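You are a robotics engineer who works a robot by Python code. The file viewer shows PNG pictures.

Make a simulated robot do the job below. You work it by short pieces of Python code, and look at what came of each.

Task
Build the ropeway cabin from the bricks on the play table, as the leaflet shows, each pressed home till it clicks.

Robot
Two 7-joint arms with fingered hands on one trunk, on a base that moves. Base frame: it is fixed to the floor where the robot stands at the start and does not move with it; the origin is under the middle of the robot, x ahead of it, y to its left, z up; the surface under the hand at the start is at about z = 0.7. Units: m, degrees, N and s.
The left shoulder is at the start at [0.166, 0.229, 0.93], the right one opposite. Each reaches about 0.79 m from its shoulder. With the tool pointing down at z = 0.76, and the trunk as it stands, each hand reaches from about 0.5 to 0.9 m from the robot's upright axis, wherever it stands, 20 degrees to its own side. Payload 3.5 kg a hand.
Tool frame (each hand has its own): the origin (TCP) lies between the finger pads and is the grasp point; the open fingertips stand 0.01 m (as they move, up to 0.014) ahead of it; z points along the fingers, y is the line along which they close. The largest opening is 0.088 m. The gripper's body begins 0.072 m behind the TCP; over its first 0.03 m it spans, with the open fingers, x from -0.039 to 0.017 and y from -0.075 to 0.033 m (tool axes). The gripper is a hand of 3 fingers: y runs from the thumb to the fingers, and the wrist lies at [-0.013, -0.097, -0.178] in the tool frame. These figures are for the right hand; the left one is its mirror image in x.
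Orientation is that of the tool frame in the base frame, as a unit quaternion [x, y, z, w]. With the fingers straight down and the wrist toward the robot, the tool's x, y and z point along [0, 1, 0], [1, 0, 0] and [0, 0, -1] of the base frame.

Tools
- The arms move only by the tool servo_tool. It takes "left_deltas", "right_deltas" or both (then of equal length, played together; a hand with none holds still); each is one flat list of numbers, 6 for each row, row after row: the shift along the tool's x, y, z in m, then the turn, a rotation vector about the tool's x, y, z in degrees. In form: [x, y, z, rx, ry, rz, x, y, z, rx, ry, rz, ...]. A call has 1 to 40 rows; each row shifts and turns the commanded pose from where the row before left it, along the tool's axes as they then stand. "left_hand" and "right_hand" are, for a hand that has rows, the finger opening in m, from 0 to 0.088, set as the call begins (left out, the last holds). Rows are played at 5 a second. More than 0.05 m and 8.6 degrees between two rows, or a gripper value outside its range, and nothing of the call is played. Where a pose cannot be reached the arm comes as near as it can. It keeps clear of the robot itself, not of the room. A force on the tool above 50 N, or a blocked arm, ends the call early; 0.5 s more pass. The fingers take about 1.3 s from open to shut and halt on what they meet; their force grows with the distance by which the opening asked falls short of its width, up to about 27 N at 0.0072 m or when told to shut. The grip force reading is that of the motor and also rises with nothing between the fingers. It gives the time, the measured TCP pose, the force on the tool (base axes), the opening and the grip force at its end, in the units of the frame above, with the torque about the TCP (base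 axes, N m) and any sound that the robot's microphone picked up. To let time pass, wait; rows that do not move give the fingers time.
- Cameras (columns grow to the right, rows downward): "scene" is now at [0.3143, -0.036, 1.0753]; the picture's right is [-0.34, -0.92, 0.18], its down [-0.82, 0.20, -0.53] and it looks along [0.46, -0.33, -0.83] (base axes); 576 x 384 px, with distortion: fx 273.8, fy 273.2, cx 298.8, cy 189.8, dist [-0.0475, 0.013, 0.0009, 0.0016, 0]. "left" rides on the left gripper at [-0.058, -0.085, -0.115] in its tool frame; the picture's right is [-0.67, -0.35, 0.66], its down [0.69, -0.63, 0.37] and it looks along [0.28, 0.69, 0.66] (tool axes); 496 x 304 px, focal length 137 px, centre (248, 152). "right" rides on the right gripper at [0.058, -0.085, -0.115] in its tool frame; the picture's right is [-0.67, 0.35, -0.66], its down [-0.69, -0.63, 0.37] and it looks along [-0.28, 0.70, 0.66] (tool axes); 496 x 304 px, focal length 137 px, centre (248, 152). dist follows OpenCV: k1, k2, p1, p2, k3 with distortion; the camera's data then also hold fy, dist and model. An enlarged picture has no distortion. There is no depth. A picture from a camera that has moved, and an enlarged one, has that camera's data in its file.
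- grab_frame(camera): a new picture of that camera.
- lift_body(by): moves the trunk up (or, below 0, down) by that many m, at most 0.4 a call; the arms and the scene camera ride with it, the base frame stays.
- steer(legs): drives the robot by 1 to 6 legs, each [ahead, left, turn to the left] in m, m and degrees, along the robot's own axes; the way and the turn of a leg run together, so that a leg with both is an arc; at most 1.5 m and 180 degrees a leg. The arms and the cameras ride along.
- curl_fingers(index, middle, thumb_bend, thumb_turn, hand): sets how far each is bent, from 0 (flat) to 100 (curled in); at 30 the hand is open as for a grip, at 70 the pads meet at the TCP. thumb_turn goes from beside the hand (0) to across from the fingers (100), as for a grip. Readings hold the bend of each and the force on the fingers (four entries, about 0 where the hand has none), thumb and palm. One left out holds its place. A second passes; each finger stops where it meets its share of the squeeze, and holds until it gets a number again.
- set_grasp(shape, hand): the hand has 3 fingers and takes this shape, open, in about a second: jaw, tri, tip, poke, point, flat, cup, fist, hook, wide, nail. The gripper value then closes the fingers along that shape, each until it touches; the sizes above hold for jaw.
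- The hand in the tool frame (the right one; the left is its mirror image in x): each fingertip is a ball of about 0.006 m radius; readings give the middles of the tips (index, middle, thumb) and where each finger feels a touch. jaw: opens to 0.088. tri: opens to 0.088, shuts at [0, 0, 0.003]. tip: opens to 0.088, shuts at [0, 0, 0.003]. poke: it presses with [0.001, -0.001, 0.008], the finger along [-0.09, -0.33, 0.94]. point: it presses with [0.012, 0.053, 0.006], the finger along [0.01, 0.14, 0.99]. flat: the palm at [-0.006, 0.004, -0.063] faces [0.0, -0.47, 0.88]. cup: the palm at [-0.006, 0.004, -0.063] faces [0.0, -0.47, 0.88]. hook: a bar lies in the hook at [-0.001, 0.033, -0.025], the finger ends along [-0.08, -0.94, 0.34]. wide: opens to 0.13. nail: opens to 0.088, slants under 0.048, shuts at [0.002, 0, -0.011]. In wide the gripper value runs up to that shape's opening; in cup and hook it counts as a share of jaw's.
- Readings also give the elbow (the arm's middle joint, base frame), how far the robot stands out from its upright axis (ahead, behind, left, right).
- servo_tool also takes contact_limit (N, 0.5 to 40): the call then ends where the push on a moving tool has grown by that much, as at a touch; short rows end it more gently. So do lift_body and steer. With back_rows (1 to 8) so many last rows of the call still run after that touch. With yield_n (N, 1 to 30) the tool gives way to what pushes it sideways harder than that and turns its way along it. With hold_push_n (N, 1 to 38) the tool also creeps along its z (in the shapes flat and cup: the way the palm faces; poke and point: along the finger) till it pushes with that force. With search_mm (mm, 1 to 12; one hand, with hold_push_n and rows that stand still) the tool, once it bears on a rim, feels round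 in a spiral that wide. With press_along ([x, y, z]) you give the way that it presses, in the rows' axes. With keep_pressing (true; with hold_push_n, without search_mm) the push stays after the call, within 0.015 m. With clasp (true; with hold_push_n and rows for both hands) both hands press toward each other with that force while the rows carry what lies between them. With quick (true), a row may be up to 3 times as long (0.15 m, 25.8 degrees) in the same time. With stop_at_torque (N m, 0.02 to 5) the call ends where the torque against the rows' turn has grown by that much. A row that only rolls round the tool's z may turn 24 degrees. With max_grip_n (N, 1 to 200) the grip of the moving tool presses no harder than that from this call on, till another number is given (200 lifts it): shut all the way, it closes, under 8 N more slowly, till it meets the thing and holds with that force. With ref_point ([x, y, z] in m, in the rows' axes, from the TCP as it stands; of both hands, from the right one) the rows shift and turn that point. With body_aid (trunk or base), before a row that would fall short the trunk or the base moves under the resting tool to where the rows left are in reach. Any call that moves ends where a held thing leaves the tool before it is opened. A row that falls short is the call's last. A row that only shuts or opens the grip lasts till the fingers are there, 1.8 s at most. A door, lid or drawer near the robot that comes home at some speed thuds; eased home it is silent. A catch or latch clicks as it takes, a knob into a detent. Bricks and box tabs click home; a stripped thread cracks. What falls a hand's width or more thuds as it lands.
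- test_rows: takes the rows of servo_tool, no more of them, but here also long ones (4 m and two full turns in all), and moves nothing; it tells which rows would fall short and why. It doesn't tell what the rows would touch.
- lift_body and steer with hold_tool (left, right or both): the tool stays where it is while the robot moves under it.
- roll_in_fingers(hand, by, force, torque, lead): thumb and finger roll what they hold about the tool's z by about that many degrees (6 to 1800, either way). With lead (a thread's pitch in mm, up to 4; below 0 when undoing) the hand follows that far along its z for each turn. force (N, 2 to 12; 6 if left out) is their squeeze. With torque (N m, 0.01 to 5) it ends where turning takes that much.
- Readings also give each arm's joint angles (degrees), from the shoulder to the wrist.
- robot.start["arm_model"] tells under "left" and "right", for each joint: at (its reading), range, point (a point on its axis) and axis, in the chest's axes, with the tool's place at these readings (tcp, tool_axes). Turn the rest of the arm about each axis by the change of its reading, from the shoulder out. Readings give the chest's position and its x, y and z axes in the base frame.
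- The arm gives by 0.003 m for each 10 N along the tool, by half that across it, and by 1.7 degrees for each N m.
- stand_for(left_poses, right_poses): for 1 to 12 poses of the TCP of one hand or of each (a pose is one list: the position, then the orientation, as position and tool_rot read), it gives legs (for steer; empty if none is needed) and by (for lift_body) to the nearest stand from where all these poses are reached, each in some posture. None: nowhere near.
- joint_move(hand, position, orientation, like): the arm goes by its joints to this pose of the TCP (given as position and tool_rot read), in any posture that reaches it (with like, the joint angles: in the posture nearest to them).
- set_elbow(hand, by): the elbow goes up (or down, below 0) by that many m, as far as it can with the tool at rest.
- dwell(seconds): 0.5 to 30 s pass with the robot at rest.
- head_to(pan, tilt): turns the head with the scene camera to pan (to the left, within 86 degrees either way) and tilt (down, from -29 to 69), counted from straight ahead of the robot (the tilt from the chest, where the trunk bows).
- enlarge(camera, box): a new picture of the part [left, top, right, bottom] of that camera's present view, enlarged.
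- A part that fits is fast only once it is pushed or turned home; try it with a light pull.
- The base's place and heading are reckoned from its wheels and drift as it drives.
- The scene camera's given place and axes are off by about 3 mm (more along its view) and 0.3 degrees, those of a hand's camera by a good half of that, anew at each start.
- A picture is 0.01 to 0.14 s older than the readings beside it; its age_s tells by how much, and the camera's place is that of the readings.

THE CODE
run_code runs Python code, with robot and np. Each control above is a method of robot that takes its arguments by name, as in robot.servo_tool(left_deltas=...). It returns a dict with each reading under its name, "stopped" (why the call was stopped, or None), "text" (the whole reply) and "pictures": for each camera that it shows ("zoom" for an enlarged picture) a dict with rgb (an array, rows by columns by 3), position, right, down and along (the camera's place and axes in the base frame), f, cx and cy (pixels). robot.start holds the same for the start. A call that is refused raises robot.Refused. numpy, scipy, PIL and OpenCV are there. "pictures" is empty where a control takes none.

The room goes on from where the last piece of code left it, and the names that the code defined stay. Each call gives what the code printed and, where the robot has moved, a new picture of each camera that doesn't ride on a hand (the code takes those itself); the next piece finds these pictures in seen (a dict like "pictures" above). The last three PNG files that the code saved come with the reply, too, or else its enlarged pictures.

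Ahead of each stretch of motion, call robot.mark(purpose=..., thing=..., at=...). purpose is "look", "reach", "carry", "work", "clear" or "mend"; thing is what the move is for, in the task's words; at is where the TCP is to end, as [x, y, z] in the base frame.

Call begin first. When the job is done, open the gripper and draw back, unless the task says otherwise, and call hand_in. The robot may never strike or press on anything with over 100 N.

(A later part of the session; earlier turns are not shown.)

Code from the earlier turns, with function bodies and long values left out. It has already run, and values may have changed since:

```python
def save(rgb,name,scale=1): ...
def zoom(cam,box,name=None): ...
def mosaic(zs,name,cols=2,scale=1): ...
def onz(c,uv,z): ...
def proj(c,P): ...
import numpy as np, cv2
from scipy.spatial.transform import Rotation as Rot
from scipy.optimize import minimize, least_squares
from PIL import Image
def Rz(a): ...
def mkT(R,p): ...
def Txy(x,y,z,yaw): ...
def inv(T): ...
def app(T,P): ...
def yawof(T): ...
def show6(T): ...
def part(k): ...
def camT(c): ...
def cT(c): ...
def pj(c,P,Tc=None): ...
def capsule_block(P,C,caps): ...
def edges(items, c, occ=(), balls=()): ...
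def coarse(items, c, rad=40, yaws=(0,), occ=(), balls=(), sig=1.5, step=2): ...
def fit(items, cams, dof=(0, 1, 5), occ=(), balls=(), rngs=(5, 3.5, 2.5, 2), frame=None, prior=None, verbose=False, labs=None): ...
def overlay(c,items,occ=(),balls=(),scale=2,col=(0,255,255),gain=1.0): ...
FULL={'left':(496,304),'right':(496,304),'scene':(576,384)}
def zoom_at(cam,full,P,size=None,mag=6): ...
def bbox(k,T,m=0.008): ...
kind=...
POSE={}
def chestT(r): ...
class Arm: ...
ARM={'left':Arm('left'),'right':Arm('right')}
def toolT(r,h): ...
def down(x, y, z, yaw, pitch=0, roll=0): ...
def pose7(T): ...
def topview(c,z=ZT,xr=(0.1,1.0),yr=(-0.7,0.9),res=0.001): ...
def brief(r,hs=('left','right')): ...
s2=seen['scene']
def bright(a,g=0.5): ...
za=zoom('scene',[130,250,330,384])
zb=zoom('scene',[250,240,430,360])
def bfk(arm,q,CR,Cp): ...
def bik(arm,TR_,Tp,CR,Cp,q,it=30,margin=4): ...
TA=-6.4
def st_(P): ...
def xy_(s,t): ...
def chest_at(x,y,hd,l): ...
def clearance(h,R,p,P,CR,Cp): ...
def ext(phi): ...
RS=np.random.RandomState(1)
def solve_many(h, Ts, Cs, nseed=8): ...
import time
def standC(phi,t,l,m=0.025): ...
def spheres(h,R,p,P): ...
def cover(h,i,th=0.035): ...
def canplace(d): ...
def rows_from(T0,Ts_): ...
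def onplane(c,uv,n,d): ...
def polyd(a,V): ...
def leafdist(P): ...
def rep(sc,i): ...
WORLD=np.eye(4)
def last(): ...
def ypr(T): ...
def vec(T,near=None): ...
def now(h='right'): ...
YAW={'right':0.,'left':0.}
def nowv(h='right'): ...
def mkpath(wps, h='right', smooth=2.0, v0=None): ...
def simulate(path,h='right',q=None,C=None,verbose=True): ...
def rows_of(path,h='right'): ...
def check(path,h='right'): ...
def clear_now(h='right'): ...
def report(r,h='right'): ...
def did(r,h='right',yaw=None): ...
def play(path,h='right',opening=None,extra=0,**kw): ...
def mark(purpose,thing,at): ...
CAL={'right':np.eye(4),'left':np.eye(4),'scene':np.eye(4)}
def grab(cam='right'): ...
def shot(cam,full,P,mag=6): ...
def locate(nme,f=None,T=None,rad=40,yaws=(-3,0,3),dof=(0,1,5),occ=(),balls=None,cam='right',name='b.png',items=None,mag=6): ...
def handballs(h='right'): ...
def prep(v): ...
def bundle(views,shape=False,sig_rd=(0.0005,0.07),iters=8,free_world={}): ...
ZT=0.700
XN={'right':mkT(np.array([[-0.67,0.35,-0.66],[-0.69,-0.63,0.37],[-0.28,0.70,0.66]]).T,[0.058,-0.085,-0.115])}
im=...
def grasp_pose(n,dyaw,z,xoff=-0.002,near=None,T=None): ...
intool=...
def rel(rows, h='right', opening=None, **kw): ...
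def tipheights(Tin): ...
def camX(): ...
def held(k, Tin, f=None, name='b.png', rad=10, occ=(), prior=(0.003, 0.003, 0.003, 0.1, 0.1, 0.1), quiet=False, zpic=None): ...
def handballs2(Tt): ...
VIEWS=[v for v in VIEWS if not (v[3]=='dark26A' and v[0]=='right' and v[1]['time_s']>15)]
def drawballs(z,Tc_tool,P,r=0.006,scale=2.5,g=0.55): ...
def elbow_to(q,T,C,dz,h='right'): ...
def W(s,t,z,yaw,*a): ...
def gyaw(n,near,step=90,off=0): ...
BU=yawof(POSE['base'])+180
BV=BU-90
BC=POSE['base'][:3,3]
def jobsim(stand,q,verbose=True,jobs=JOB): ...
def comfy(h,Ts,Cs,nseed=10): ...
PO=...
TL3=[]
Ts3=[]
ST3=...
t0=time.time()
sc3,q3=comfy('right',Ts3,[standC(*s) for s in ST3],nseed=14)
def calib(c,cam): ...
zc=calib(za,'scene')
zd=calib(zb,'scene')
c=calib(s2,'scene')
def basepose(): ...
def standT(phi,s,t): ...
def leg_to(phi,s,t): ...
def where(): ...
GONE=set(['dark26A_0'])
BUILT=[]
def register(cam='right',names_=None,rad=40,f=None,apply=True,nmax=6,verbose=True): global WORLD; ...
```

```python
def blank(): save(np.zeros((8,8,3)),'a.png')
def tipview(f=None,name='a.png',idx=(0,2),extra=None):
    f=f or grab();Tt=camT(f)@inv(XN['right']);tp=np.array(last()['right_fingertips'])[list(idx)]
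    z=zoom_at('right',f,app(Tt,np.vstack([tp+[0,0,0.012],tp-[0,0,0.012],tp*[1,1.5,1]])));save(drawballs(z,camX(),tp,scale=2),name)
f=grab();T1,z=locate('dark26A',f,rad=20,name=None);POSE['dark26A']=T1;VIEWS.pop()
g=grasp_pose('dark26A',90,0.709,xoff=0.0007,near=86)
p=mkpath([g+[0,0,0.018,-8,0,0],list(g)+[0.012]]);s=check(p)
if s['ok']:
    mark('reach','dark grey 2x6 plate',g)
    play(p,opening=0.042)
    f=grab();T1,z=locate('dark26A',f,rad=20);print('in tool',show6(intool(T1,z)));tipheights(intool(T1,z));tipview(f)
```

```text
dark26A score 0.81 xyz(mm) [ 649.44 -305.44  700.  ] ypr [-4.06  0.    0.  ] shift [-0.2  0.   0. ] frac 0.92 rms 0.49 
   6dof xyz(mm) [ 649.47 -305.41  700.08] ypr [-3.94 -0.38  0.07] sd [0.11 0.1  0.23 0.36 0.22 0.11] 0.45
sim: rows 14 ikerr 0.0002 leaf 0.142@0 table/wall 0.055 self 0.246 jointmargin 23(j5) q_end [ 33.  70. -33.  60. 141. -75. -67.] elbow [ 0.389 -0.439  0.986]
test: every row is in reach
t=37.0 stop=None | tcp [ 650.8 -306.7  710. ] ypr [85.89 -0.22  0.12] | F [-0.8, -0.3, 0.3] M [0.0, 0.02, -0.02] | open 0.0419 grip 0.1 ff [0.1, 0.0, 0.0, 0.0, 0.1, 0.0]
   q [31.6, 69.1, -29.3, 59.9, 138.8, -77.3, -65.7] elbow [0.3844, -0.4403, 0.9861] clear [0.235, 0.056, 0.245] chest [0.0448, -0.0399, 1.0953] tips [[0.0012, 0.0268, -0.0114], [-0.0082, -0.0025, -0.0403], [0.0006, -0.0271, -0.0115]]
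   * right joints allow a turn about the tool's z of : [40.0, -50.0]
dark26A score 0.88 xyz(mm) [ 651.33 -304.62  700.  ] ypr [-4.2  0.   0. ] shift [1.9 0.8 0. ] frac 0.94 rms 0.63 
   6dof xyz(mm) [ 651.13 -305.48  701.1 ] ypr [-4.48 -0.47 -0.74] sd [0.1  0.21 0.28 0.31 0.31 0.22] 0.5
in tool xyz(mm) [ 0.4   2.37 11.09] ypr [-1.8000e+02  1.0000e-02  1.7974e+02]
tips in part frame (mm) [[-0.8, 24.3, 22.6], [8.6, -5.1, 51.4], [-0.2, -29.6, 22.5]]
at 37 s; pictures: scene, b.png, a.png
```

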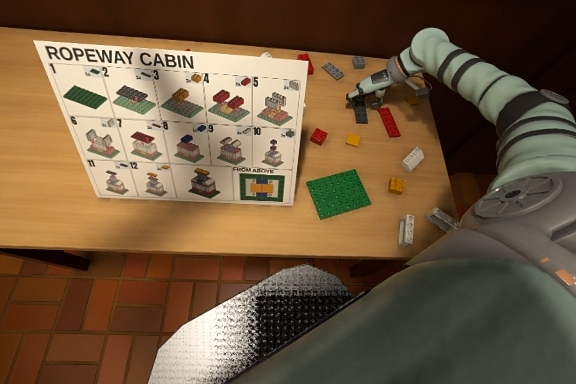

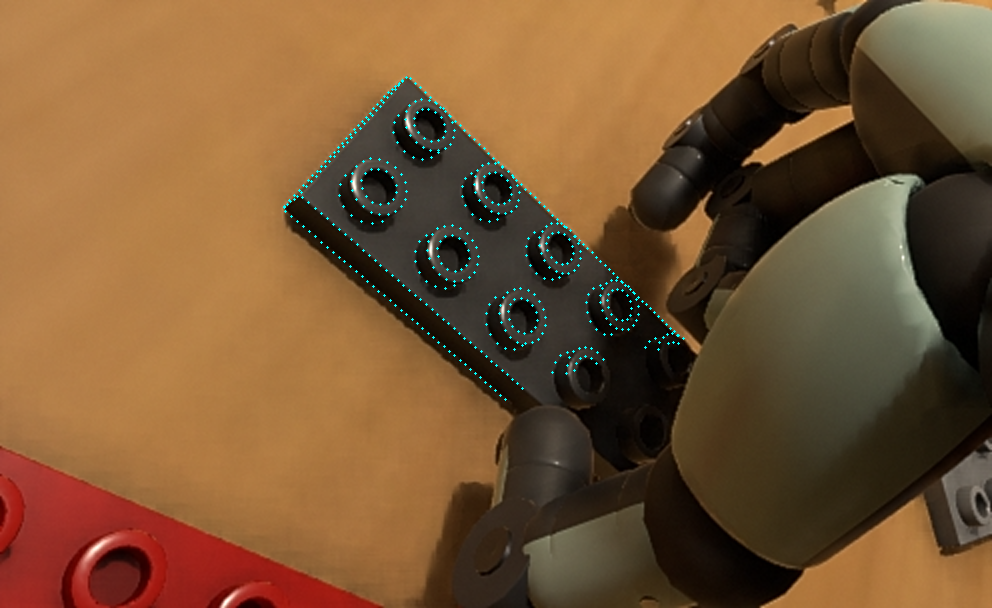

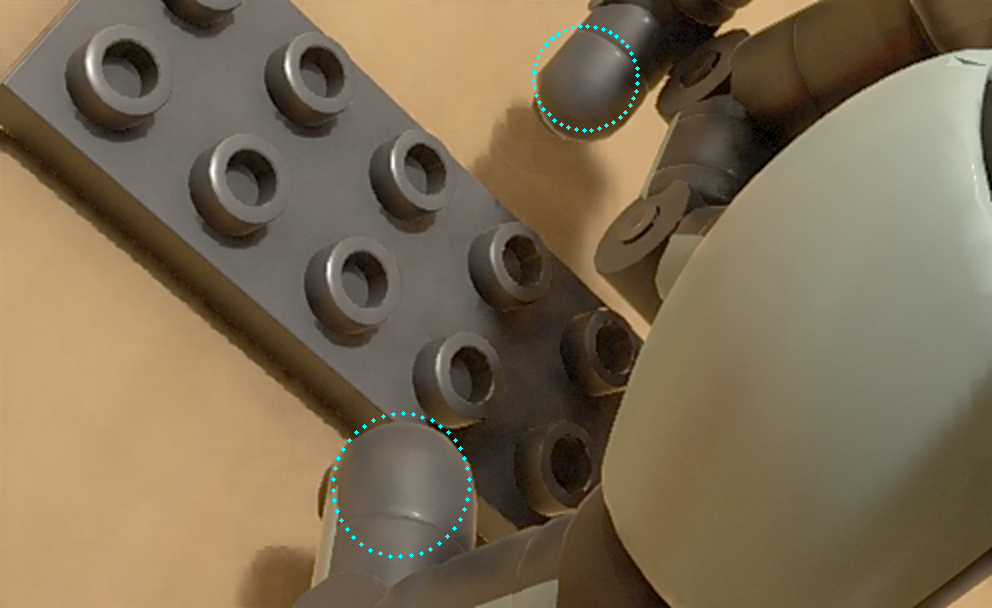

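```python
mark('reach','dark grey 2x6 plate',[g[0],g[1],0.695])
rel([(0,1.5,6),(0,0,4),(0,0,2)]+[(0,0,1.2)]*7,contact_limit=2.5)
rel([(0,0,0)]*5,opening=0.0,max_grip_n=6,hold_push_n=3)
f=grab();T1,z=locate('dark26A',f,rad=12);print('in tool',show6(intool(z['fit6'],z)));tipheights(intool(z['fit6'],z));tipview(f)
```

```text
t=39.0 stop=stopped in row 7 (right hand): the force on the tool changed by as much as was asked; the commanded pose now lies on the row's line, as far along as the tool got | tcp [ 651.1 -306.3  695.3] ypr [85.77 -0.11  0.12] | F [0.3, -0.3, 0.7] M [0.0, -0.04, -0.01] | open 0.0424 grip 0.1 ff [0.5, 0.0, 0.1, 0.0, 0.1, 0.0]
   q [31.9, 67.1, -29.5, 57.6, 137.6, -76.9, -67.2] elbow [0.3838, -0.4358, 0.975] clear [0.233, 0.041, 0.242] chest [0.0445, -0.0399, 1.0953] tips [[-0.0005, 0.0273, -0.0111], [-0.0082, -0.0025, -0.0403], [0.0006, -0.0269, -0.0118]]
   * right_touch : [[0.0022, 0.0255, -0.0038], None, None]
   * right joints allow a turn about the tool's z of : [40.0, -40.0]
   * stopped in row 7 (right hand) : the force on the tool changed by as much as was asked; the commanded pose now lies on the row's line, as far along as the tool got
t=41.5 stop=None | tcp [ 650.7 -306.3  695.1] ypr [85.77 -0.11  0.  ] | F [-0.4, -0.6, 3.3] M [0.0, -0.05, 0.04] | open 0.0264 grip 5.4 ff [8.6, 0.0, 0.1, 0.0, 8.3, 0.0]
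   q [32.0, 67.0, -29.5, 57.5, 137.6, -76.9, -67.3] elbow [0.3856, -0.4311, 0.9773] clear [0.233, 0.041, 0.242] chest [0.044, -0.0399, 1.0953] tips [[0.0012, 0.0177, -0.011], [-0.0067, -0.0015, -0.0488], [0.0017, -0.0208, -0.0116]]
   * left_mean force : [0.06, 0.1, -0.03]
   * right_mean force : [-0.11, -1.42, 3.77]
   * right_touch : [[0.0009, 0.0152, -0.0086], None, [-0.0001, -0.0179, -0.0091]]
   * right joints allow a turn about the tool's z of : [40.0, -40.0]
dark26A score 0.77 xyz(mm) [ 648.79 -307.78  700.  ] ypr [-3.45  0.    0.  ] shift [-0.6 -2.3  0. ] frac 0.88 rms 0.6 
   6dof xyz(mm) [ 648.6  -308.51  700.87] ypr [-3.7  -0.36 -0.51] sd [0.1  0.24 0.28 0.35 0.3  0.22] 0.57
in tool xyz(mm) [ 1.26 -1.93 -4.32] ypr [179.53   0.38 179.23]
tips in part frame (mm) [[0.3, 19.5, 6.9], [8.3, -0.2, 44.4], [-0.5, -19.0, 7.0]]
at 41 s; pictures: scene, b.png, a.png
```

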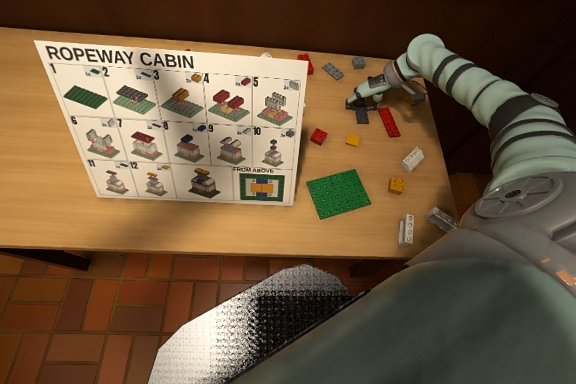

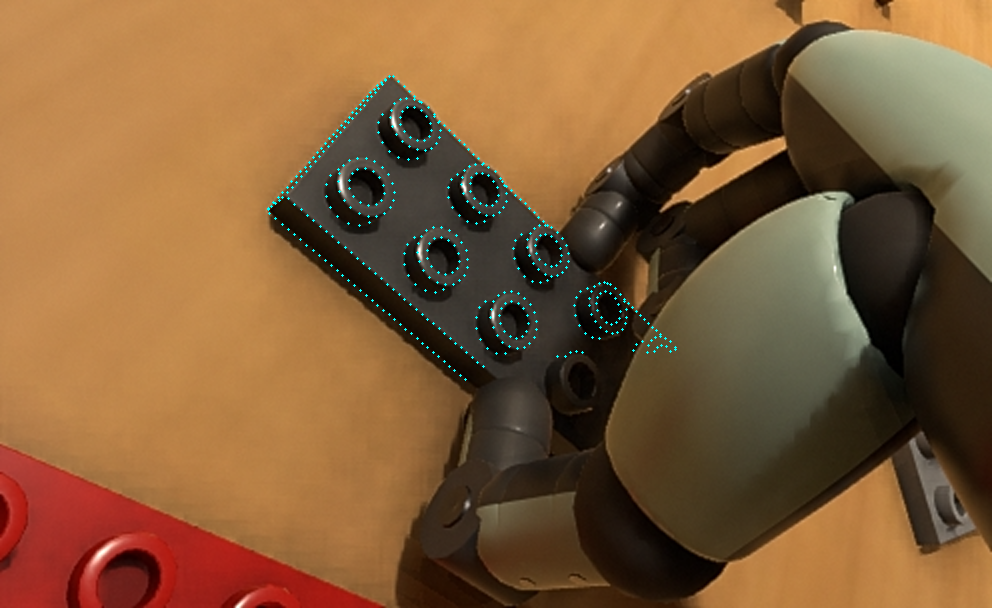

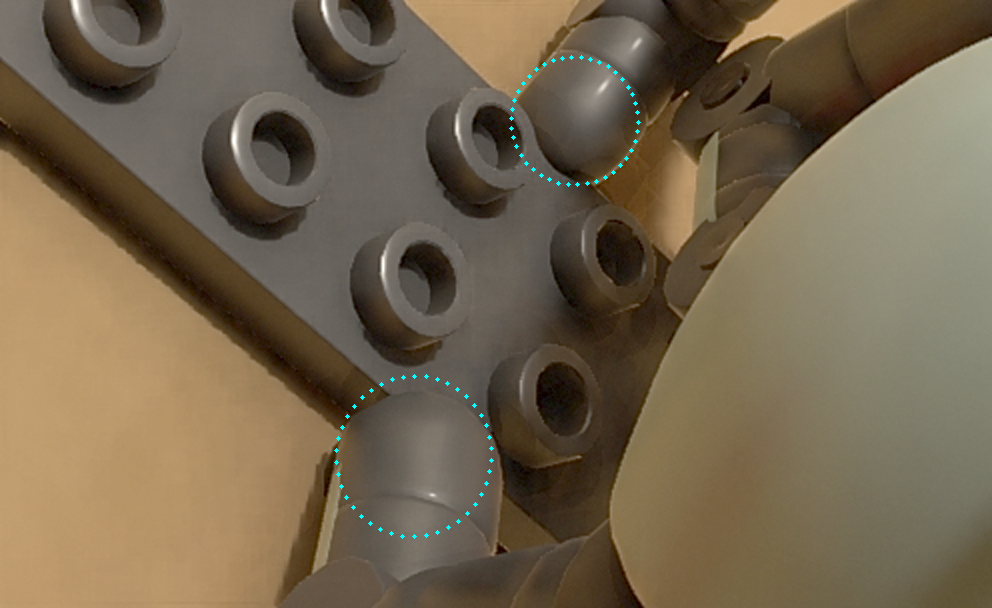

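```python
Tin0=intool(z['fit6'],z)
mark('carry','dark grey 2x6 plate',[g[0],g[1],0.725])
rel([(0,0,-4),(0,0,-8),(0,0,-8),(0,0,-8)])
TIN,z=held('p26',Tin0,rad=16)
```

```text
t=42.6 stop=None | tcp [ 651.7 -305.4  723.1] ypr [86.12  0.12  0.11] | F [-0.6, -0.5, 0.0] M [0.0, -0.01, 0.02] | open 0.0261 grip 6.0 ff [5.8, 0.0, 0.0, 0.0, 5.8, 0.2]
   q [31.5, 70.4, -28.6, 62.1, 138.6, -77.9, -63.7] elbow [0.3829, -0.4425, 0.9892] clear [0.236, 0.069, 0.247] chest [0.0446, -0.0399, 1.0953] tips [[0.0022, 0.0185, -0.0093], [-0.0067, -0.0015, -0.0488], [0.0024, -0.0208, -0.011]]
   * right_touch : [[-0.0005, 0.0151, -0.008], None, [-0.0006, -0.0177, -0.0064]]
   * right joints allow a turn about the tool's z of : [40.0, -50.0]
held p26 xyz(mm) [ 0.99 -1.48 -2.16] ypr [ 179.66    2.99 -176.21] sd [0.08 0.21 0.27 0.34 0.33 0.21] frac 0.95 rms 0.46
at 43 s; pictures: scene, b.png
```

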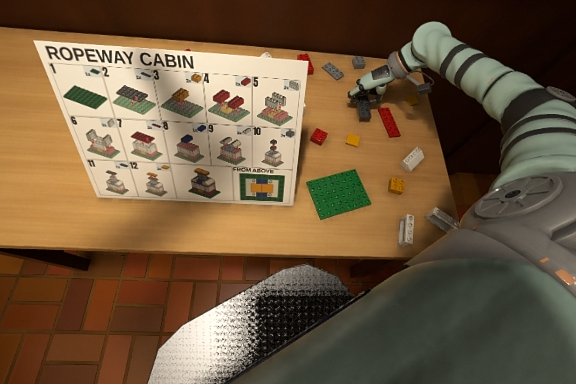

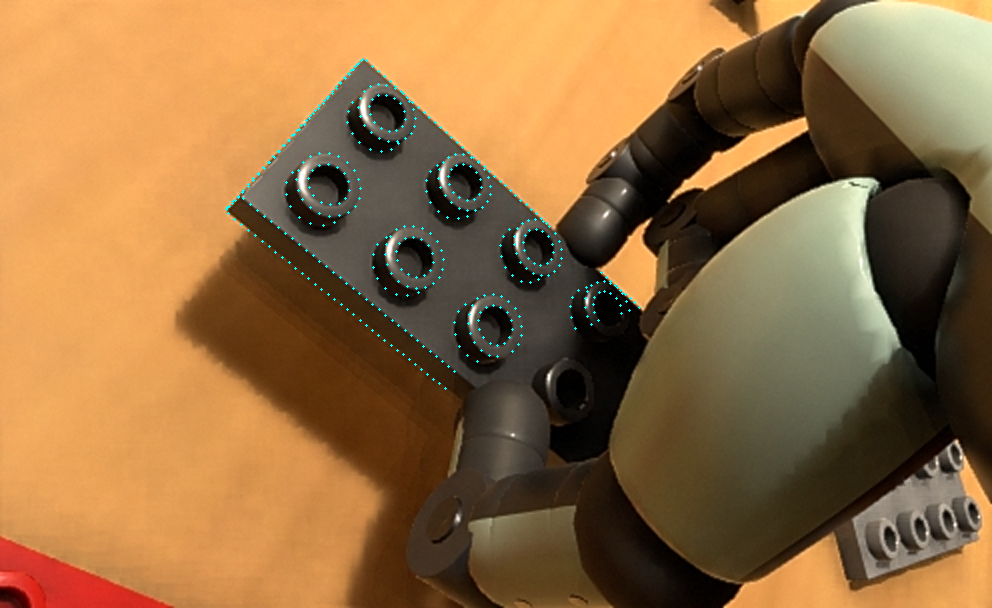

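```python
TIN,z=held('p26',TIN,rad=6)
time.sleep(2.0)
r=robot.grab_frame(camera='right');print(r['text'][:300])
TIN,z=held('p26',TIN,rad=6)
```

```text
held p26 xyz(mm) [ 0.98 -1.44 -2.11] ypr [ 179.57    2.91 -176.24] sd [0.08 0.21 0.26 0.33 0.32 0.22] frac 0.93 rms 0.47
taken
held p26 xyz(mm) [ 0.99 -1.45 -2.13] ypr [ 179.58    2.93 -176.24] sd [0.08 0.21 0.26 0.34 0.31 0.22] frac 0.93 rms 0.47
at 43 s; pictures: b.png
```

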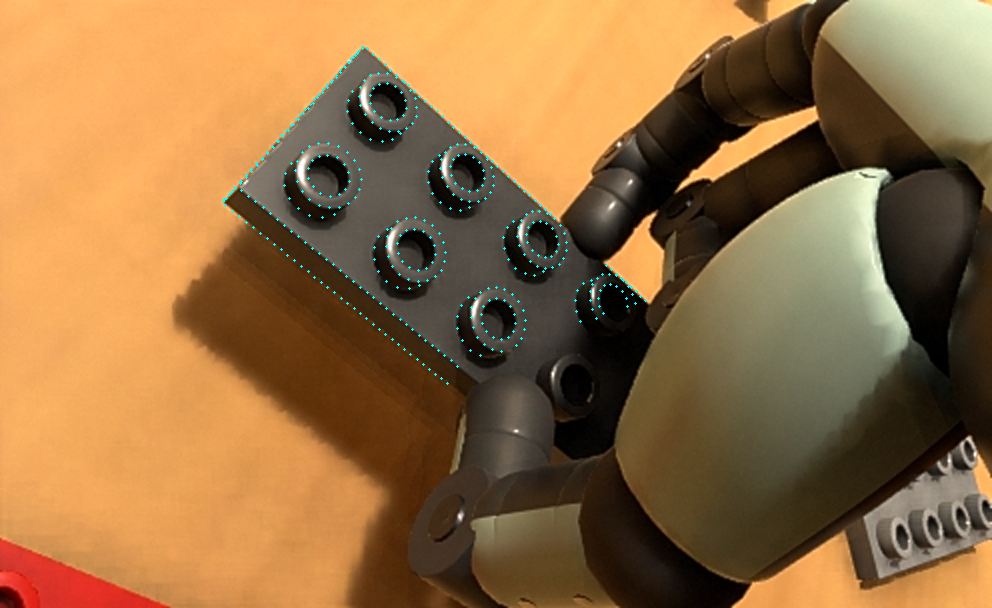

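```python
asm=r'''
def SL(u,v,z,yaw): return Txy(u*0.016,v*0.016,z/1000,yaw)
SLOT={'d1':('p26',SL(0,-1,6.4,0)),'d2':('p26',SL(0,1,6.4,0)),
'y1':('b22',SL(0,1,12.8,0)),'y2':('b22',SL(0,-1,12.8,0)),
'rR':('b24',SL(2,0,12.8,90)),'rL':('b24',SL(-2,0,12.8,90)),
'wF':('win',SL(0,1.5,32,0)),'wN':('win',SL(0,-1.5,32,0)),'wR':('win',SL(2.5,0,32,90)),'wL':('win',SL(-2.5,0,32,90)),
'pN':('p26',SL(0,-1,70.4,0)),'pF':('p26',SL(0,1,70.4,0)),'bl':('b24',SL(0,0,76.8,90)),
'sR':('slope',SL(2,0,76.8,90)),'sL':('slope',SL(-2,0,76.8,-90)),
'g1':('b22',SL(0,0,96,0)),'g2':('b22',SL(0,0,115.2,0)),'bk':('p24',SL(0,0,134.4,0)),
'tR':('tile',SL(1,0,140.8,0)),'tL':('tile',SL(-1,0,140.8,0))}
def structure(B=None,extra=()):
    B=POSE['base'] if B is None else B
    return [('base',B)]+[(SLOT[s][0],B@SLOT[s][1]) for s in list(BUILT)+list(extra)]
def slot_local(s,Tin,near):
    k,S=SLOT[s];c=[S@Txy(0,0,0,a) for a in {'b22':(0,90,180,270),'tile':(0,90,180,270),'slope':(0,)}.get(k,(0,180))]
    return min(c,key=lambda S:abs(vec(POSE['base']@S@inv(Tin),near)[3]-near))
def tool_for(S,Tin,h,near,off=None):
    T=POSE['base']@Txy(0,0,h,0)@(S if off is None else off@S)@inv(Tin);return vec(T,near)
def handballs2(Tt):
    tips=np.array(last()['right_fingertips']);B=[];nail=last()['right_shape']=='nail'
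    roots=([0.006,0.045,-0.06],[-0.008,0.045,-0.06],[0.0,-0.033,-0.048])
    for i,(tp,root) in enumerate(zip(tips,roots)):
        root=np.array(root);sg=-1 if i==2 else 1
        if nail and i==1: kn=np.array([-0.008,0.022,-0.028])
        elif nail: kn=tp+[0,sg*0.016,-0.011]
        else: kn=tp*0.62+root*0.38+[0,sg*0.004,0]
        for f in np.linspace(0,1,5): B.append((app(Tt,tp*(1-f)+kn*f),0.0072+0.0028*f))
        for f in np.linspace(0.15,1,6): B.append((app(Tt,kn*(1-f)+root*f),0.0105+0.002*f))
    for p_,r_ in (([0.0,-0.029,-0.057],0.0145),([0.0,-0.024,-0.067],0.016),([0.0,-0.018,-0.078],0.016),([-0.005,0,-0.085],0.02),([-0.005,0.025,-0.075],0.018),([-0.008,-0.035,-0.1],0.026)): B.append((app(Tt,p_),r_))
    return B
handballs=lambda h='right':handballs2(now(h))
def frame_shots(f,pts_list):
    return [shot('right',f,P) for P in pts_list]
def look_build(f=None,heldp=None,rad=24,name='b.png',extra=(),update=True,yaws=(-1,0,1),occ_extra=()):
    # heldp=(kind,Tin): gives the base pose, and the held part's pose, as seen in one picture
    f=f or grab();Tw=inv(WORLD)@camT(f)@inv(XN['right']);b=handballs2(Tw);occ=list(occ_extra);B=POSE['base'];Tin=None;zs=[]
    top=max([0.0064]+[SLOT[s][1][2,3]+part(SLOT[s][0]).h for s in BUILT])
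    def region(u0,u1,v0,v1,z0,z1): return app(B,[(u,v,z) for u in (u0,u1) for v in (v0,v1) for z in (z0,z1)])
    zs.append(shot('right',f,region(-0.066,0.066,-0.05,0.05,0,0.012) if top<0.04 else region(-0.05,0.05,-0.034,0.034,max(0.0,top-0.075),top+0.004)))
    if heldp:
        Tin,zh=held(heldp[0],heldp[1],f,name=None,rad=8);occ.append((heldp[0],Tw@Tin));zs.append(zh)
    it=structure(B,extra)
    M,sc=coarse(it,zs[0],rad=rad,yaws=yaws,occ=occ,balls=b,step=1 if rad<=16 else 2);it=[(k,M@T) for k,T in it]
    fr=mkT(np.eye(3),app(M@B,[0,0,top]))
    M2,info=fit(it,zs,dof=range(6),occ=occ,balls=b,prior=(.003,.003,.002,.004,.004,.05),frame=fr,rngs=(4,3,2.5,2));B1=M2@M@B
    print('build score %.2f'%sc,show6(B1),'moved',((B1-B)[:3,3]*1000).round(1),'sd',info['sd'],'frac',info['frac'],'rms',info['rms'])
    if name:
        o=[]
        for z in zs:
            im=overlay(z,structure(B1,extra),occ,b,gain=1.3,scale=2)['rgb']
            if heldp:
                P,D,L=edges(occ[-1:],z,(),b)
                for u in (pj(z,P)+.5)*2-.5: cv2.circle(im,(int(round(u[0])),int(round(u[1]))),1,(255,0,255),-1)
            o.append({'rgb':im})
        mosaic(o,name,cols=2)
    global SEEN
    SEEN=dict(B=B1,Tw=Tw,Tin=Tin,zs=zs,f=f,Bt=inv(Tw)@B1)
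    if update: POSE['base']=Txy(B1[0,3],B1[1,3],ZT,yawof(B1))
    return SEEN
def err(S):
    E=inv(SEEN['Bt'])@SEEN['Tin'];d=(E[:3,3]-S[:3,3])*1000;r=Rot.from_matrix(E[:3,:3]@S[:3,:3].T).as_rotvec(degrees=True)
    print('off slot: u %.2f v %.2f up %.2f mm | tilt about u %.2f about v %.2f yaw %.2f deg'%(*d,*r));return np.r_[d,r]
def corr(S,h,off=None):
    # tool-frame step (mm, deg) that puts the held part h (m) over its slot
    D=SEEN['Bt']@Txy(0,0,h,0)@(S if off is None else off@S)@inv(SEEN['Tin'])
    return np.r_[D[:3,3]*1000,Rot.from_matrix(D[:3,:3]).as_rotvec(degrees=True)]
def updir(): return -SEEN['Bt'][:3,2]
'''
open('asm.py','w').write(asm);exec(asm)
S=slot_local('d1',TIN,BV);tv=tool_for(S,TIN,0.016,BV);print(tv.round(4))
v=nowv()
p=mkpath([v+[-0.02,0,0.022,-6,0,0],tv+[0.03,-0.015,0.028,8,0,0],list(tv)+[0.012]]);s=check(p)
if s['ok']:
    mark('carry','dark grey 2x6 plate',tv)
    GONE.add('dark26A')
    play(p)
    look_build(heldp=('p26',TIN));TIN=SEEN['Tin'];err(S)
```

```text
[ 0.3867 -0.2059  0.7201 12.1099  3.7896  2.8943]
sim: rows 14 ikerr 0.0142 leaf 0.081@13 table/wall 0.054 self 0.119 jointmargin 2(j4) q_end [-23.  24.  -0. 142.  38. -87.  52.] elbow [ 0.087 -0.412  0.847]
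test: right hand would fall short: row 11, 13 (row 11: joint 4 at its end (1 is at the shoulder); short by 0.009 m and 2.0 degrees; another posture of the arm reaches the last pose; with body_aid the robot looks for a place from which the rows are in reach)
at 43 s; pictures: scene
```

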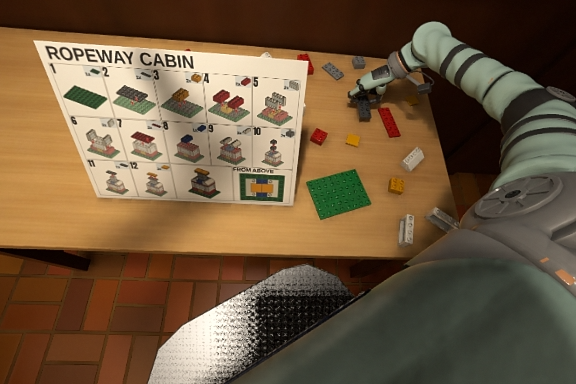

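```python
pl=r'''
def bsim(path,Q,CR,Cp,h='right'):
    # follow one path for many chests and start postures
    arm=ARM[h];N=len(Q);o=dict(err=np.zeros(N),leaf=np.ones(N),self=np.ones(N),tab=np.ones(N),mar=np.full(N,99.),j4=np.full(N,99.),jump=np.zeros(N))
    for v in path:
        T=down(*v);Q2,e=bik(arm,np.repeat(T[None,:3,:3],N,0),np.repeat(T[None,:3,3],N,0),CR,Cp,Q,it=5,margin=1)
        o['jump']=np.maximum(o['jump'],np.abs(Q2-Q).max(1));Q=Q2
        R,p,P,A=bfk(arm,Q,CR,Cp);a,b,c=clearance(h,R,p,P,CR,Cp)
        o['err']=np.maximum(o['err'],e);o['leaf']=np.minimum(o['leaf'],a);o['self']=np.minimum(o['self'],c);o['tab']=np.minimum(o['tab'],b)
        m=np.minimum(Q-arm.rng[:,0],arm.rng[:,1]-Q);o['mar']=np.minimum(o['mar'],np.delete(m,3,1).min(1));o['j4']=np.minimum(o['j4'],np.minimum(m[:,3],Q[:,3]-14))
    o['Q']=Q;o['P']=P;return o
def bswivel(Q,v,CR,Cp,dz,h='right'):
    arm=ARM[h];N=len(Q);T=down(*v);TR_=np.repeat(T[None,:3,:3],N,0);Tp=np.repeat(T[None,:3,3],N,0);z0_=bfk(arm,Q,CR,Cp)[2][:,3,2];Q=Q.copy()
    for i in range(30):
        R,p,P,A=bfk(arm,Q,CR,Cp);J=np.concatenate([np.cross(A,p[:,None]-P),0.2*A],axis=2).transpose(0,2,1);n=np.linalg.svd(J)[2][:,-1]
        gz=(np.cross(A[:,:3],P[:,3:4]-P[:,:3])[...,2]*n[:,:3]).sum(1);need=z0_+dz-P[:,3,2]
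        st=np.clip(np.degrees(need/np.where(np.abs(gz)<0.01,1e9,gz)),-5,5);Q2=Q+n*st[:,None]
        ok=(np.minimum(Q2-arm.rng[:,0],arm.rng[:,1]-Q2)>3).all(1);Q[ok]=Q2[ok]
        Q,e=bik(arm,TR_,Tp,CR,Cp,Q,it=3,margin=1)
    return Q
def bmove(Q,v,C0,Cs,h='right',n=10):
    # the chest goes from C0 to each of Cs while the tool stays
    arm=ARM[h];N=len(Cs);T=down(*v);TR_=np.repeat(T[None,:3,:3],N,0);Tp=np.repeat(T[None,:3,3],N,0)
    C0=np.broadcast_to(C0,Cs.shape);rv=Rot.from_matrix(Cs[:,:3,:3]@C0[:,:3,:3].transpose(0,2,1)).as_rotvec();E=np.zeros(N);L=np.ones(N)
    for f in np.linspace(0,1,n+1)[1:]:
        CR=Rot.from_rotvec(rv*f).as_matrix()@C0[:,:3,:3];Cp=C0[:,:3,3]*(1-f)+Cs[:,:3,3]*f
        Q,e=bik(arm,TR_,Tp,CR,Cp,Q,it=6,margin=1);E=np.maximum(E,e);R,p,P,A=bfk(arm,Q,CR,Cp);L=np.minimum(L,clearance(h,R,p,P,CR,Cp)[0])
    return Q,E,L
def good(o,leaf=0.03): return (o['err']<0.002)&(o['leaf']>leaf)&(o['self']>0.02)&(o['mar']>10)&(o['j4']>5)&(o['jump']<25)
FKOFF=np.array([0.004,-0.003,-0.003])
def chestS(phi,s,t,l): x,y=xy_(s,t);return chest_at(x,y,TA+phi,l)
def cyc(n,yw,py,pz,v0):
    yw=gyaw(n,yw);P=POSE[n][:3,3];s,t,_=st_(P);zt=max(pz+0.025,0.77)
    g=(P[0],P[1],0.71,yw);gh=(P[0],P[1],0.77,yw);ph=(BC[0],BC[1],zt,py);pl_=(BC[0],BC[1],pz,py)
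    if s>0.3 and t>0.3: via=[W(0.24,0.27,zt,(py+yw)/2),W(max(s,0.40),0.33,0.78,yw)]
    else: via=[]
    return mkpath(via+[gh,g,gh]+via[::-1]+[ph,pl_],v0=v0,smooth=1)
'''
open('pl.py','w').write(pl);exec(pl)
ST4=[(phi,round(float(-ext(phi)-m),3),t,l) for phi in (10,25,40,55) for m in (0.03,0.08) for t in (0.2,0.3,0.4,0.5) for l in (0.15,0.2,0.25)]
DZ=(-0.04,0.04,0.12)
Cs4=np.array([chestS(*s) for s in ST4 for d in DZ]);dz4=np.array([d for s in ST4 for d in DZ]);CR,Cp=Cs4[:,:3,:3],Cs4[:,:3,3]
C00=chestS(6.4,-0.278,0.45,0.15);vh=(BC[0],BC[1],0.78,50,0,0)
q0=np.array([57,47.9,-46.9,80.9,60.6,-65.8,55.1]);a=simulate(mkpath([vh],v0=(0.645,-0.232,0.755,7,0,0)),q=q0,C=C00);q0=a['Q'][-1]
Q4,E,L=bmove(np.repeat(q0[None],len(Cs4),0),vh,C00,Cs4);Q4=bswivel(Q4,vh,CR,Cp,dz4)
JOB=[('dark26A',86,BV,.70),('yelA',70,BU,.725),('yelB',98,BU,.725),('yelB',8,BU,.725),('red24A',10,BV,.725),
('win3',103,BV,.765),('win3',13,BV,.765),('win1',70,BV,.765),('win2',49,BU,.765),('win2',139,BU,.765),('win4',40,BU,.765),('win4',-50,BV,.765),('red26A',96,BV,.765),('red26B',84,BV,.765),('blue',92,BV,.79),('slopeA',-52,BV,.79),('slopeB',28,BV,.79),
('greyA',5,BV,.81),('greyA',95,BU,.81),('black',74,BV,.83),('tileA',66,BV,.836),('tileB',14,BV,.836)]
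t0=time.time();OK=[]
for j in JOB: OK.append(good(bsim(cyc(*j,vh),Q4,CR,Cp)))
OK=np.array(OK);print(time.time()-t0)
sc=np.array([len({JOB[j][0] for j in np.where(OK[:,i])[0]}) for i in range(len(Cs4))])
for i in np.argsort(-sc)[:14]: print(ST4[i//3],dz4[i],sc[i],[JOB[j][0]+':%d'%JOB[j][1] for j in np.where(~OK[:,i])[0]],Q4[i].round(0))
```

```text
sim: rows 8 ikerr 0.0001 leaf 0.052@7 table/wall 0.102 self 0.188 jointmargin 13(j4) q_end [ 35.  77. -46. 131.  71. -51.  28.] elbow [ 0.187 -0.514  1.019]
10.086197137832642
(25, -0.259, 0.2, 0.2) -0.04 8 ['yelB:98', 'yelB:8', 'red24A:10', 'win3:103', 'win1:70', 'win2:49', 'win4:40', 'win4:-50', 'red26B:84', 'blue:92', 'slopeB:28', 'greyA:5', 'greyA:95', 'black:74'] [ 26.  35. -43. 120.  46. -86.  55.]
(25, -0.259, 0.3, 0.25) -0.04 7 ['dark26A:86', 'yelB:98', 'yelB:8', 'red24A:10', 'win3:103', 'win4:40', 'win4:-50', 'red26A:96', 'red26B:84', 'blue:92', 'slopeB:28', 'greyA:5', 'greyA:95', 'black:74'] [  8.  45. -38. 117.  44. -65.  38.]
(40, -0.263, 0.2, 0.25) 0.04 7 ['dark26A:86', 'yelB:98', 'yelB:8', 'red24A:10', 'win3:103', 'win2:139', 'win4:40', 'win4:-50', 'red26A:96', 'red26B:84', 'blue:92', 'slopeB:28', 'greyA:5', 'greyA:95', 'black:74'] [ 27.  57. -64. 118.  31. -65.  81.]
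(40, -0.263, 0.2, 0.25) -0.04 7 ['dark26A:86', 'yelB:98', 'yelB:8', 'red24A:10', 'win3:103', 'win4:40', 'win4:-50', 'red26A:96', 'red26B:84', 'blue:92', 'slopeB:28', 'greyA:5', 'greyA:95', 'black:74'] [  6.  41. -36. 117.  36. -73.  54.]
(25, -0.309, 0.3, 0.2) -0.04 7 ['dark26A:86', 'yelB:98', 'yelB:8', 'red24A:10', 'win3:103', 'win2:49', 'win4:40', 'win4:-50', 'red26A:96', 'red26B:84', 'blue:92', 'slopeB:28', 'greyA:5', 'greyA:95', 'black:74'] [ 19.  55. -36. 122.  54. -68.  43.]
(40, -0.263, 0.2, 0.25) 0.12 7 ['dark26A:86', 'yelB:98', 'yelB:8', 'red24A:10', 'win3:103', 'win4:40', 'win4:-50', 'red26B:84', 'blue:92', 'slopeA:-52', 'slopeB:28', 'greyA:5', 'greyA:95', 'black:74'] [ 55.  61. -98. 118.  23. -59. 109.]
(25, -0.309, 0.2, 0.15) -0.04 7 ['yelB:98', 'yelB:8', 'red24A:10', 'win3:103', 'win1:70', 'win2:49', 'win4:40', 'win4:-50', 'red26B:84', 'blue:92', 'slopeA:-52', 'slopeB:28', 'greyA:5', 'greyA:95', 'black:74'] [ 38.  44. -40. 125.  59. -90.  61.]
(55, -0.257, 0.2, 0.25) -0.04 7 ['dark26A:86', 'yelB:98', 'yelB:8', 'red24A:10', 'win3:103', 'win2:49', 'win4:40', 'win4:-50', 'red26A:96', 'red26B:84', 'blue:92', 'slopeB:28', 'greyA:5', 'greyA:95', 'black:74'] [-12.  50. -27. 127.  28. -70.  66.]
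(10, -0.245, 0.3, 0.2) -0.04 7 ['dark26A:86', 'yelB:98', 'yelB:8', 'red24A:10', 'win3:103', 'win4:40', 'win4:-50', 'red26A:96', 'red26B:84', 'blue:92', 'slopeB:28', 'greyA:5', 'greyA:95', 'black:74'] [ 27.  39. -46. 121.  53. -79.  40.]
(25, -0.259, 0.3, 0.25) 0.12 6 ['dark26A:86', 'yelB:98', 'yelB:8', 'red24A:10', 'win3:103', 'win4:40', 'win4:-50', 'red26A:96', 'red26B:84', 'blue:92', 'slopeA:-52', 'slopeB:28', 'greyA:5', 'greyA:95', 'black:74'] [  59.   61. -103.  118.   18.  -46.   96.]
(10, -0.295, 0.2, 0.15) -0.04 6 ['dark26A:86', 'yelB:98', 'yelB:8', 'red24A:10', 'win3:103', 'win3:13', 'win2:49', 'win4:40', 'win4:-50', 'red26A:96', 'red26B:84', 'blue:92', 'slopeB:28', 'greyA:5', 'greyA:95', 'black:74'] [ 49.  27. -48. 113.  59. -91.  53.]
(55, -0.257, 0.2, 0.25) 0.04 6 ['dark26A:86', 'yelB:98', 'yelB:8', 'red24A:10', 'win3:103', 'win2:139', 'win4:40', 'win4:-50', 'red26B:84', 'blue:92', 'slopeA:-52', 'slopeB:28', 'greyA:5', 'greyA:95', 'black:74', 'tileB:14'] [ 10.  69. -58. 128.  21. -67.  97.]
(25, -0.259, 0.2, 0.2) 0.04 6 ['dark26A:86', 'yelB:98', 'yelB:8', 'red24A:10', 'win3:103', 'win1:70', 'win2:49', 'win4:40', 'win4:-50', 'red26A:96', 'red26B:84', 'blue:92', 'slopeB:28', 'greyA:5', 'greyA:95', 'black:74'] [ 44.  48. -66. 121.  44. -74.  74.]
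(25, -0.259, 0.2, 0.25) -0.04 6 ['dark26A:86', 'yelB:98', 'yelB:8', 'red24A:10', 'win3:103', 'win3:13', 'win4:40', 'win4:-50', 'red26A:96', 'red26B:84', 'blue:92', 'slopeB:28', 'greyA:5', 'greyA:95', 'black:74'] [ 19.  29. -43. 106.  40. -74.  43.]
at 43 s; pictures: none, as the robot has not moved
```

```python
def chest_now():
    C=inv(WORLD)@chestT(last());q=np.array(last()['right_joint angles'])
    return mkT(np.eye(3),now()[:3,3]-ARM['right'].fk(q,C)[0][:3,3])@C,q
def ride(leg):
    # table-frame motion of the robot for one leg
    a=np.radians(leg[2]);V=np.eye(2) if abs(a)<1e-6 else np.array([[np.sin(a),-(1-np.cos(a))],[1-np.cos(a),np.sin(a)]])/a
    d=V@np.array(leg[:2]);B=basepose();return B@Txy(d[0],d[1],0,leg[2])@inv(B)
C,q=chest_now()
for leg in [(-0.06,0,0),(-0.09,0,0),(-0.12,0,0),(-0.08,0.04,0),(-0.08,0.08,-10)]:
    M=ride(leg);v=vec(M@now(),86);print(leg,v.round(3))
    p=mkpath([tv+[0.03,-0.015,0.028,8,0,0],list(tv)+[0.012],tv-[0,0,0.016,0,0,0]],v0=v+[0,0,0.02,0,0,0]);simulate(p,q=q,C=M@C)
```

```text
(-0.06, 0, 0) [ 0.597 -0.329  0.723 86.116  0.119  0.111]
sim: rows 15 ikerr 0.0002 leaf 0.079@13 table/wall 0.049 self 0.172 jointmargin 6(j4) q_end [  4.  69. -33. 136.  35. -80. 101.] elbow [ 0.241 -0.516  0.956]
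(-0.09, 0, 0) [ 0.569 -0.341  0.723 86.116  0.119  0.111]
sim: rows 15 ikerr 0.0002 leaf 0.079@13 table/wall 0.049 self 0.194 jointmargin 10(j4) q_end [ 11.  69. -37. 132.  39. -79. 100.] elbow [ 0.237 -0.515  0.957]
(-0.12, 0, 0) [ 0.541 -0.353  0.723 86.116  0.119  0.111]
sim: rows 15 ikerr 0.0002 leaf 0.079@13 table/wall 0.049 self 0.217 jointmargin 15(j4) q_end [ 18.  69. -40. 127.  42. -78.  99.] elbow [ 0.232 -0.513  0.958]
(-0.08, 0.04, 0) [ 0.562 -0.3    0.723 86.116  0.119  0.111]
sim: rows 15 ikerr 0.0002 leaf 0.079@13 table/wall 0.049 self 0.212 jointmargin 11(j4) q_end [  4.  76. -31. 131.  37. -68.  97.] elbow [ 0.217 -0.497  0.992]
(-0.08, 0.08, -10) [ 0.497 -0.362  0.723 76.116  0.119  0.111]
sim: rows 14 ikerr 0.0002 leaf 0.079@12 table/wall 0.049 self 0.243 jointmargin 20(j4) q_end [ 19.  74. -39. 123.  44. -63.  83.] elbow [ 0.167 -0.476  0.984]
at 43 s; pictures: none, as the robot has not moved
```

```python
def drive(leg,hold=None,**kw):
    y0=YAW['right']+(0 if hold else leg[2])
    a=dict(legs=[[float(x) for x in leg]],**kw)
    if hold:a['hold_tool']='right'
    r=did(robot.steer(**a),'right',y0);print('   stand',where());return r
mark('carry','dark grey 2x6 plate',tv);GONE.add('dark26A')
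drive((-0.10,0,0))
register()
v=nowv()
p=mkpath([v+[-0.03,0.02,0.022,-12,0,0],tv+[0.03,-0.015,0.028,8,0,0],list(tv)+[0.012]]);s=check(p)
if s['ok']:
    play(p)
    look_build(heldp=('p26',TIN));TIN=SEEN['Tin'];err(S)
```

```text
t=44.4 stop=None | tcp [ 560.2 -343.5  722.4] ypr [86.12  0.    0.11] | F [0.1, 0.1, 0.6] M [0.0, -0.01, -0.02] | open 0.0261 grip 6.6 ff [6.3, 0.1, 0.1, 0.0, 6.4, 0.0]
   q [31.6, 70.3, -28.7, 61.8, 138.7, -78.1, -63.7] elbow [0.2912, -0.4815, 0.9885] clear [0.219, 0.068, 0.247] chest [-0.0486, -0.0796, 1.0953] tips [[0.0022, 0.0185, -0.0093], [-0.0067, -0.0015, -0.0488], [0.0008, -0.0212, -0.0114]]
   * right_touch : [[-0.0002, 0.0146, -0.008], None, [-0.0019, -0.0161, -0.0058]]
   stand [30.03  -0.352  0.347]
reg [('slopeA', 1.02, 0.94, [1.1, 0.9], -0.01), ('yelA', 0.88, 0.95, [1.1, 0.8], -0.09), ('red26A', 0.7, 0.85, [0.5, 0.7], 0.07), ('tileA', 1.13, 0.95, [0.8, -0.3], 0.13), ('black', 0.82, 0.91, [-0.9, 0.6], 0.06), ('red22', 0.96, 0.95, [0.9, 0.1], 0.27)]
shift mm [0.8 0.5] yaw -0.02 resid 1.7
sim: rows 14 ikerr 0.0001 leaf 0.078@13 table/wall 0.065 self 0.200 jointmargin 11(j4) q_end [ 14.  71. -36. 133.  43. -80. 101.] elbow [ 0.238 -0.516  0.967]
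test: every row is in reach
t=46.7 stop=stopped in row 10 (right hand): the held thing left the tool; the commanded pose is now the measured one | tcp [ 429.4 -235.4  746.4] ypr [27.08  3.56  2.52] | F [-0.2, -0.5, 0.8] M [-0.01, 0.02, -0.03] | open 0.0119 grip 0.1 ff [0.0, 0.0, 0.0, 0.0, 0.1, 0.0]
   q [13.2, 83.2, -30.6, 126.6, 51.7, -55.7, 73.7] elbow [0.244, -0.533, 1.0362] clear [0.099, 0.092, 0.243] chest [-0.0487, -0.0796, 1.0953] tips [[0.0018, 0.0097, -0.0099], [-0.0068, -0.003, -0.0406], [0.0023, -0.0126, -0.0122]]
   * right joints allow a turn about the tool's z of : [70.0, -20.0]
   * stopped in row 10 (right hand) : the held thing left the tool; the commanded pose is now the measured one
held p26 xyz(mm) [ 3.26 -4.57 -2.39] ypr [-179.32    3.05 -177.25] sd [0.36 0.13 0.55 0.81 0.99 0.4 ] frac 0.28 rms 0.81
build score 0.82 xyz(mm) [ 401.26 -201.85  700.51] ypr [-7.725e+01  3.000e-02 -1.900e-01] moved [ 0.4 -0.   0.5] sd [0.03 0.03 0.09 0.11 0.14 0.04] frac 0.86 rms 0.54
off slot: u 36.33 v 30.68 up 43.67 mm | tilt about u -0.41 about v -0.66 yaw 13.80 deg
at 47 s; pictures: scene, b.png
```

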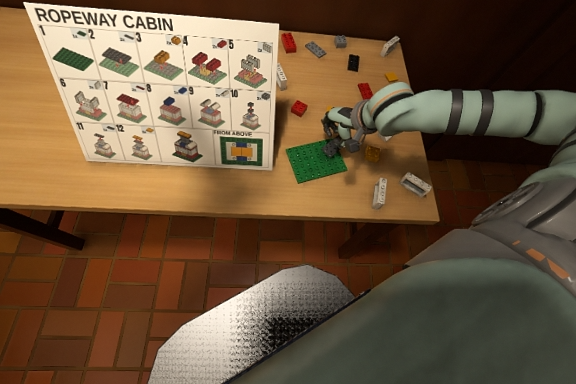

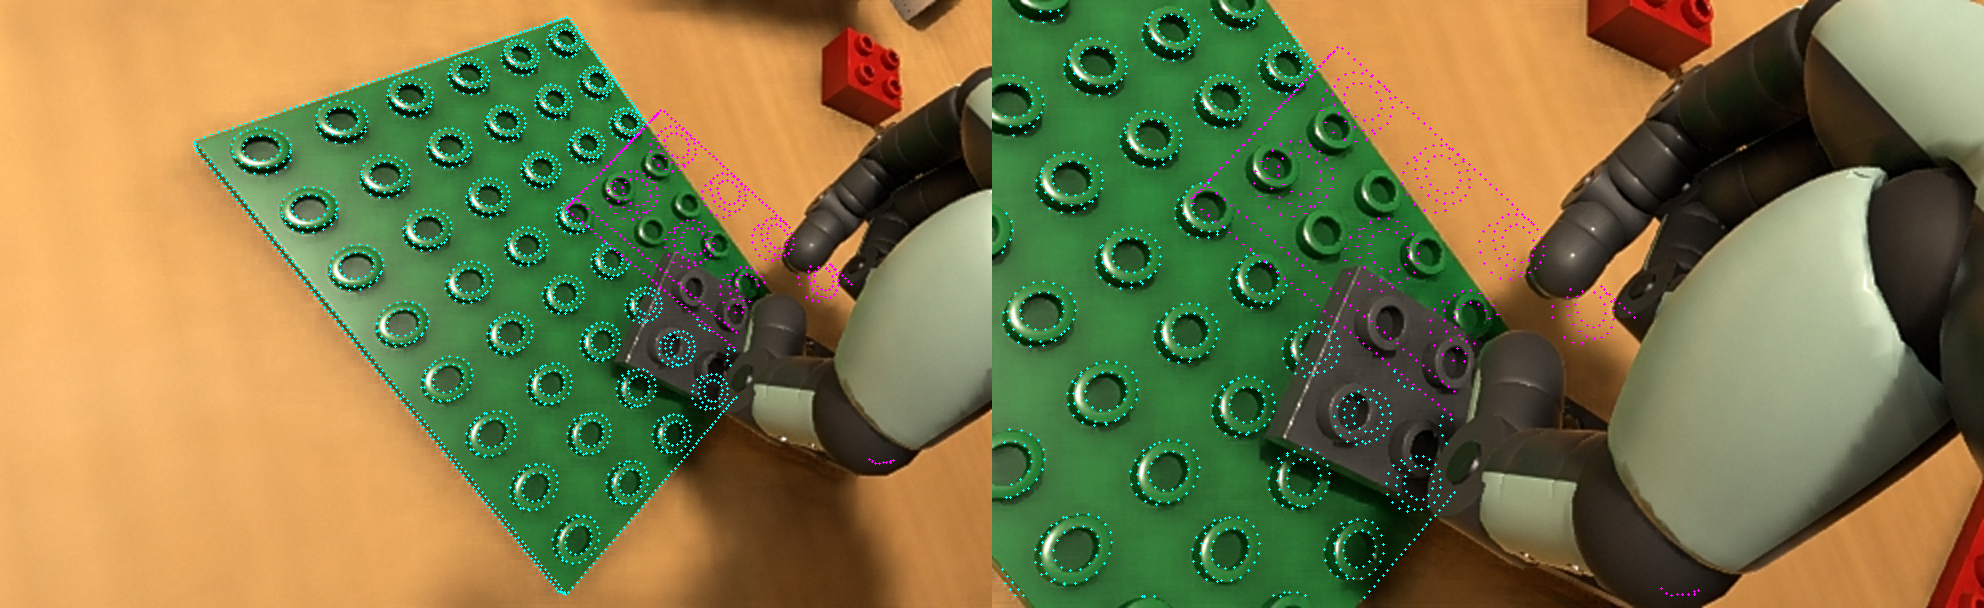

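```python
import glob
fl=sorted(glob.glob('*_zoom.png'));print(fl[-14:])
fs=grab('scene');z=zoom('scene',[280,100,400,195]);save(bright(z['rgb'],0.7),'a.png',2)
ims=[{'rgb':np.array(Image.open(p).convert('RGB'))} for p in fl[-10:-2]]
mosaic([{'rgb':bright(i['rgb'],0.7)} for i in ims],'m1.png',cols=4)
im=Image.open(fl[-5]);print(im.info)
```

```text
[]
Traceback (most recent call last):
  File "code55", line 6, in <module>
    mosaic([{'rgb':bright(i['rgb'],0.7)} for i in ims],'m1.png',cols=4)
    ~~~~~~^^^^^^^^^^^^^^^^^^^^^^^^^^^^^^^^^^^^^^^^^^^^^^^^^^^^^^^^^^^^^
  File "code3", line 9, in mosaic
    h=max(z['rgb'].shape[0] for z in zs); w=max(z['rgb'].shape[1] for z in zs)
ValueError: max() iterable argument is empty
at 47 s; pictures: a.png
```

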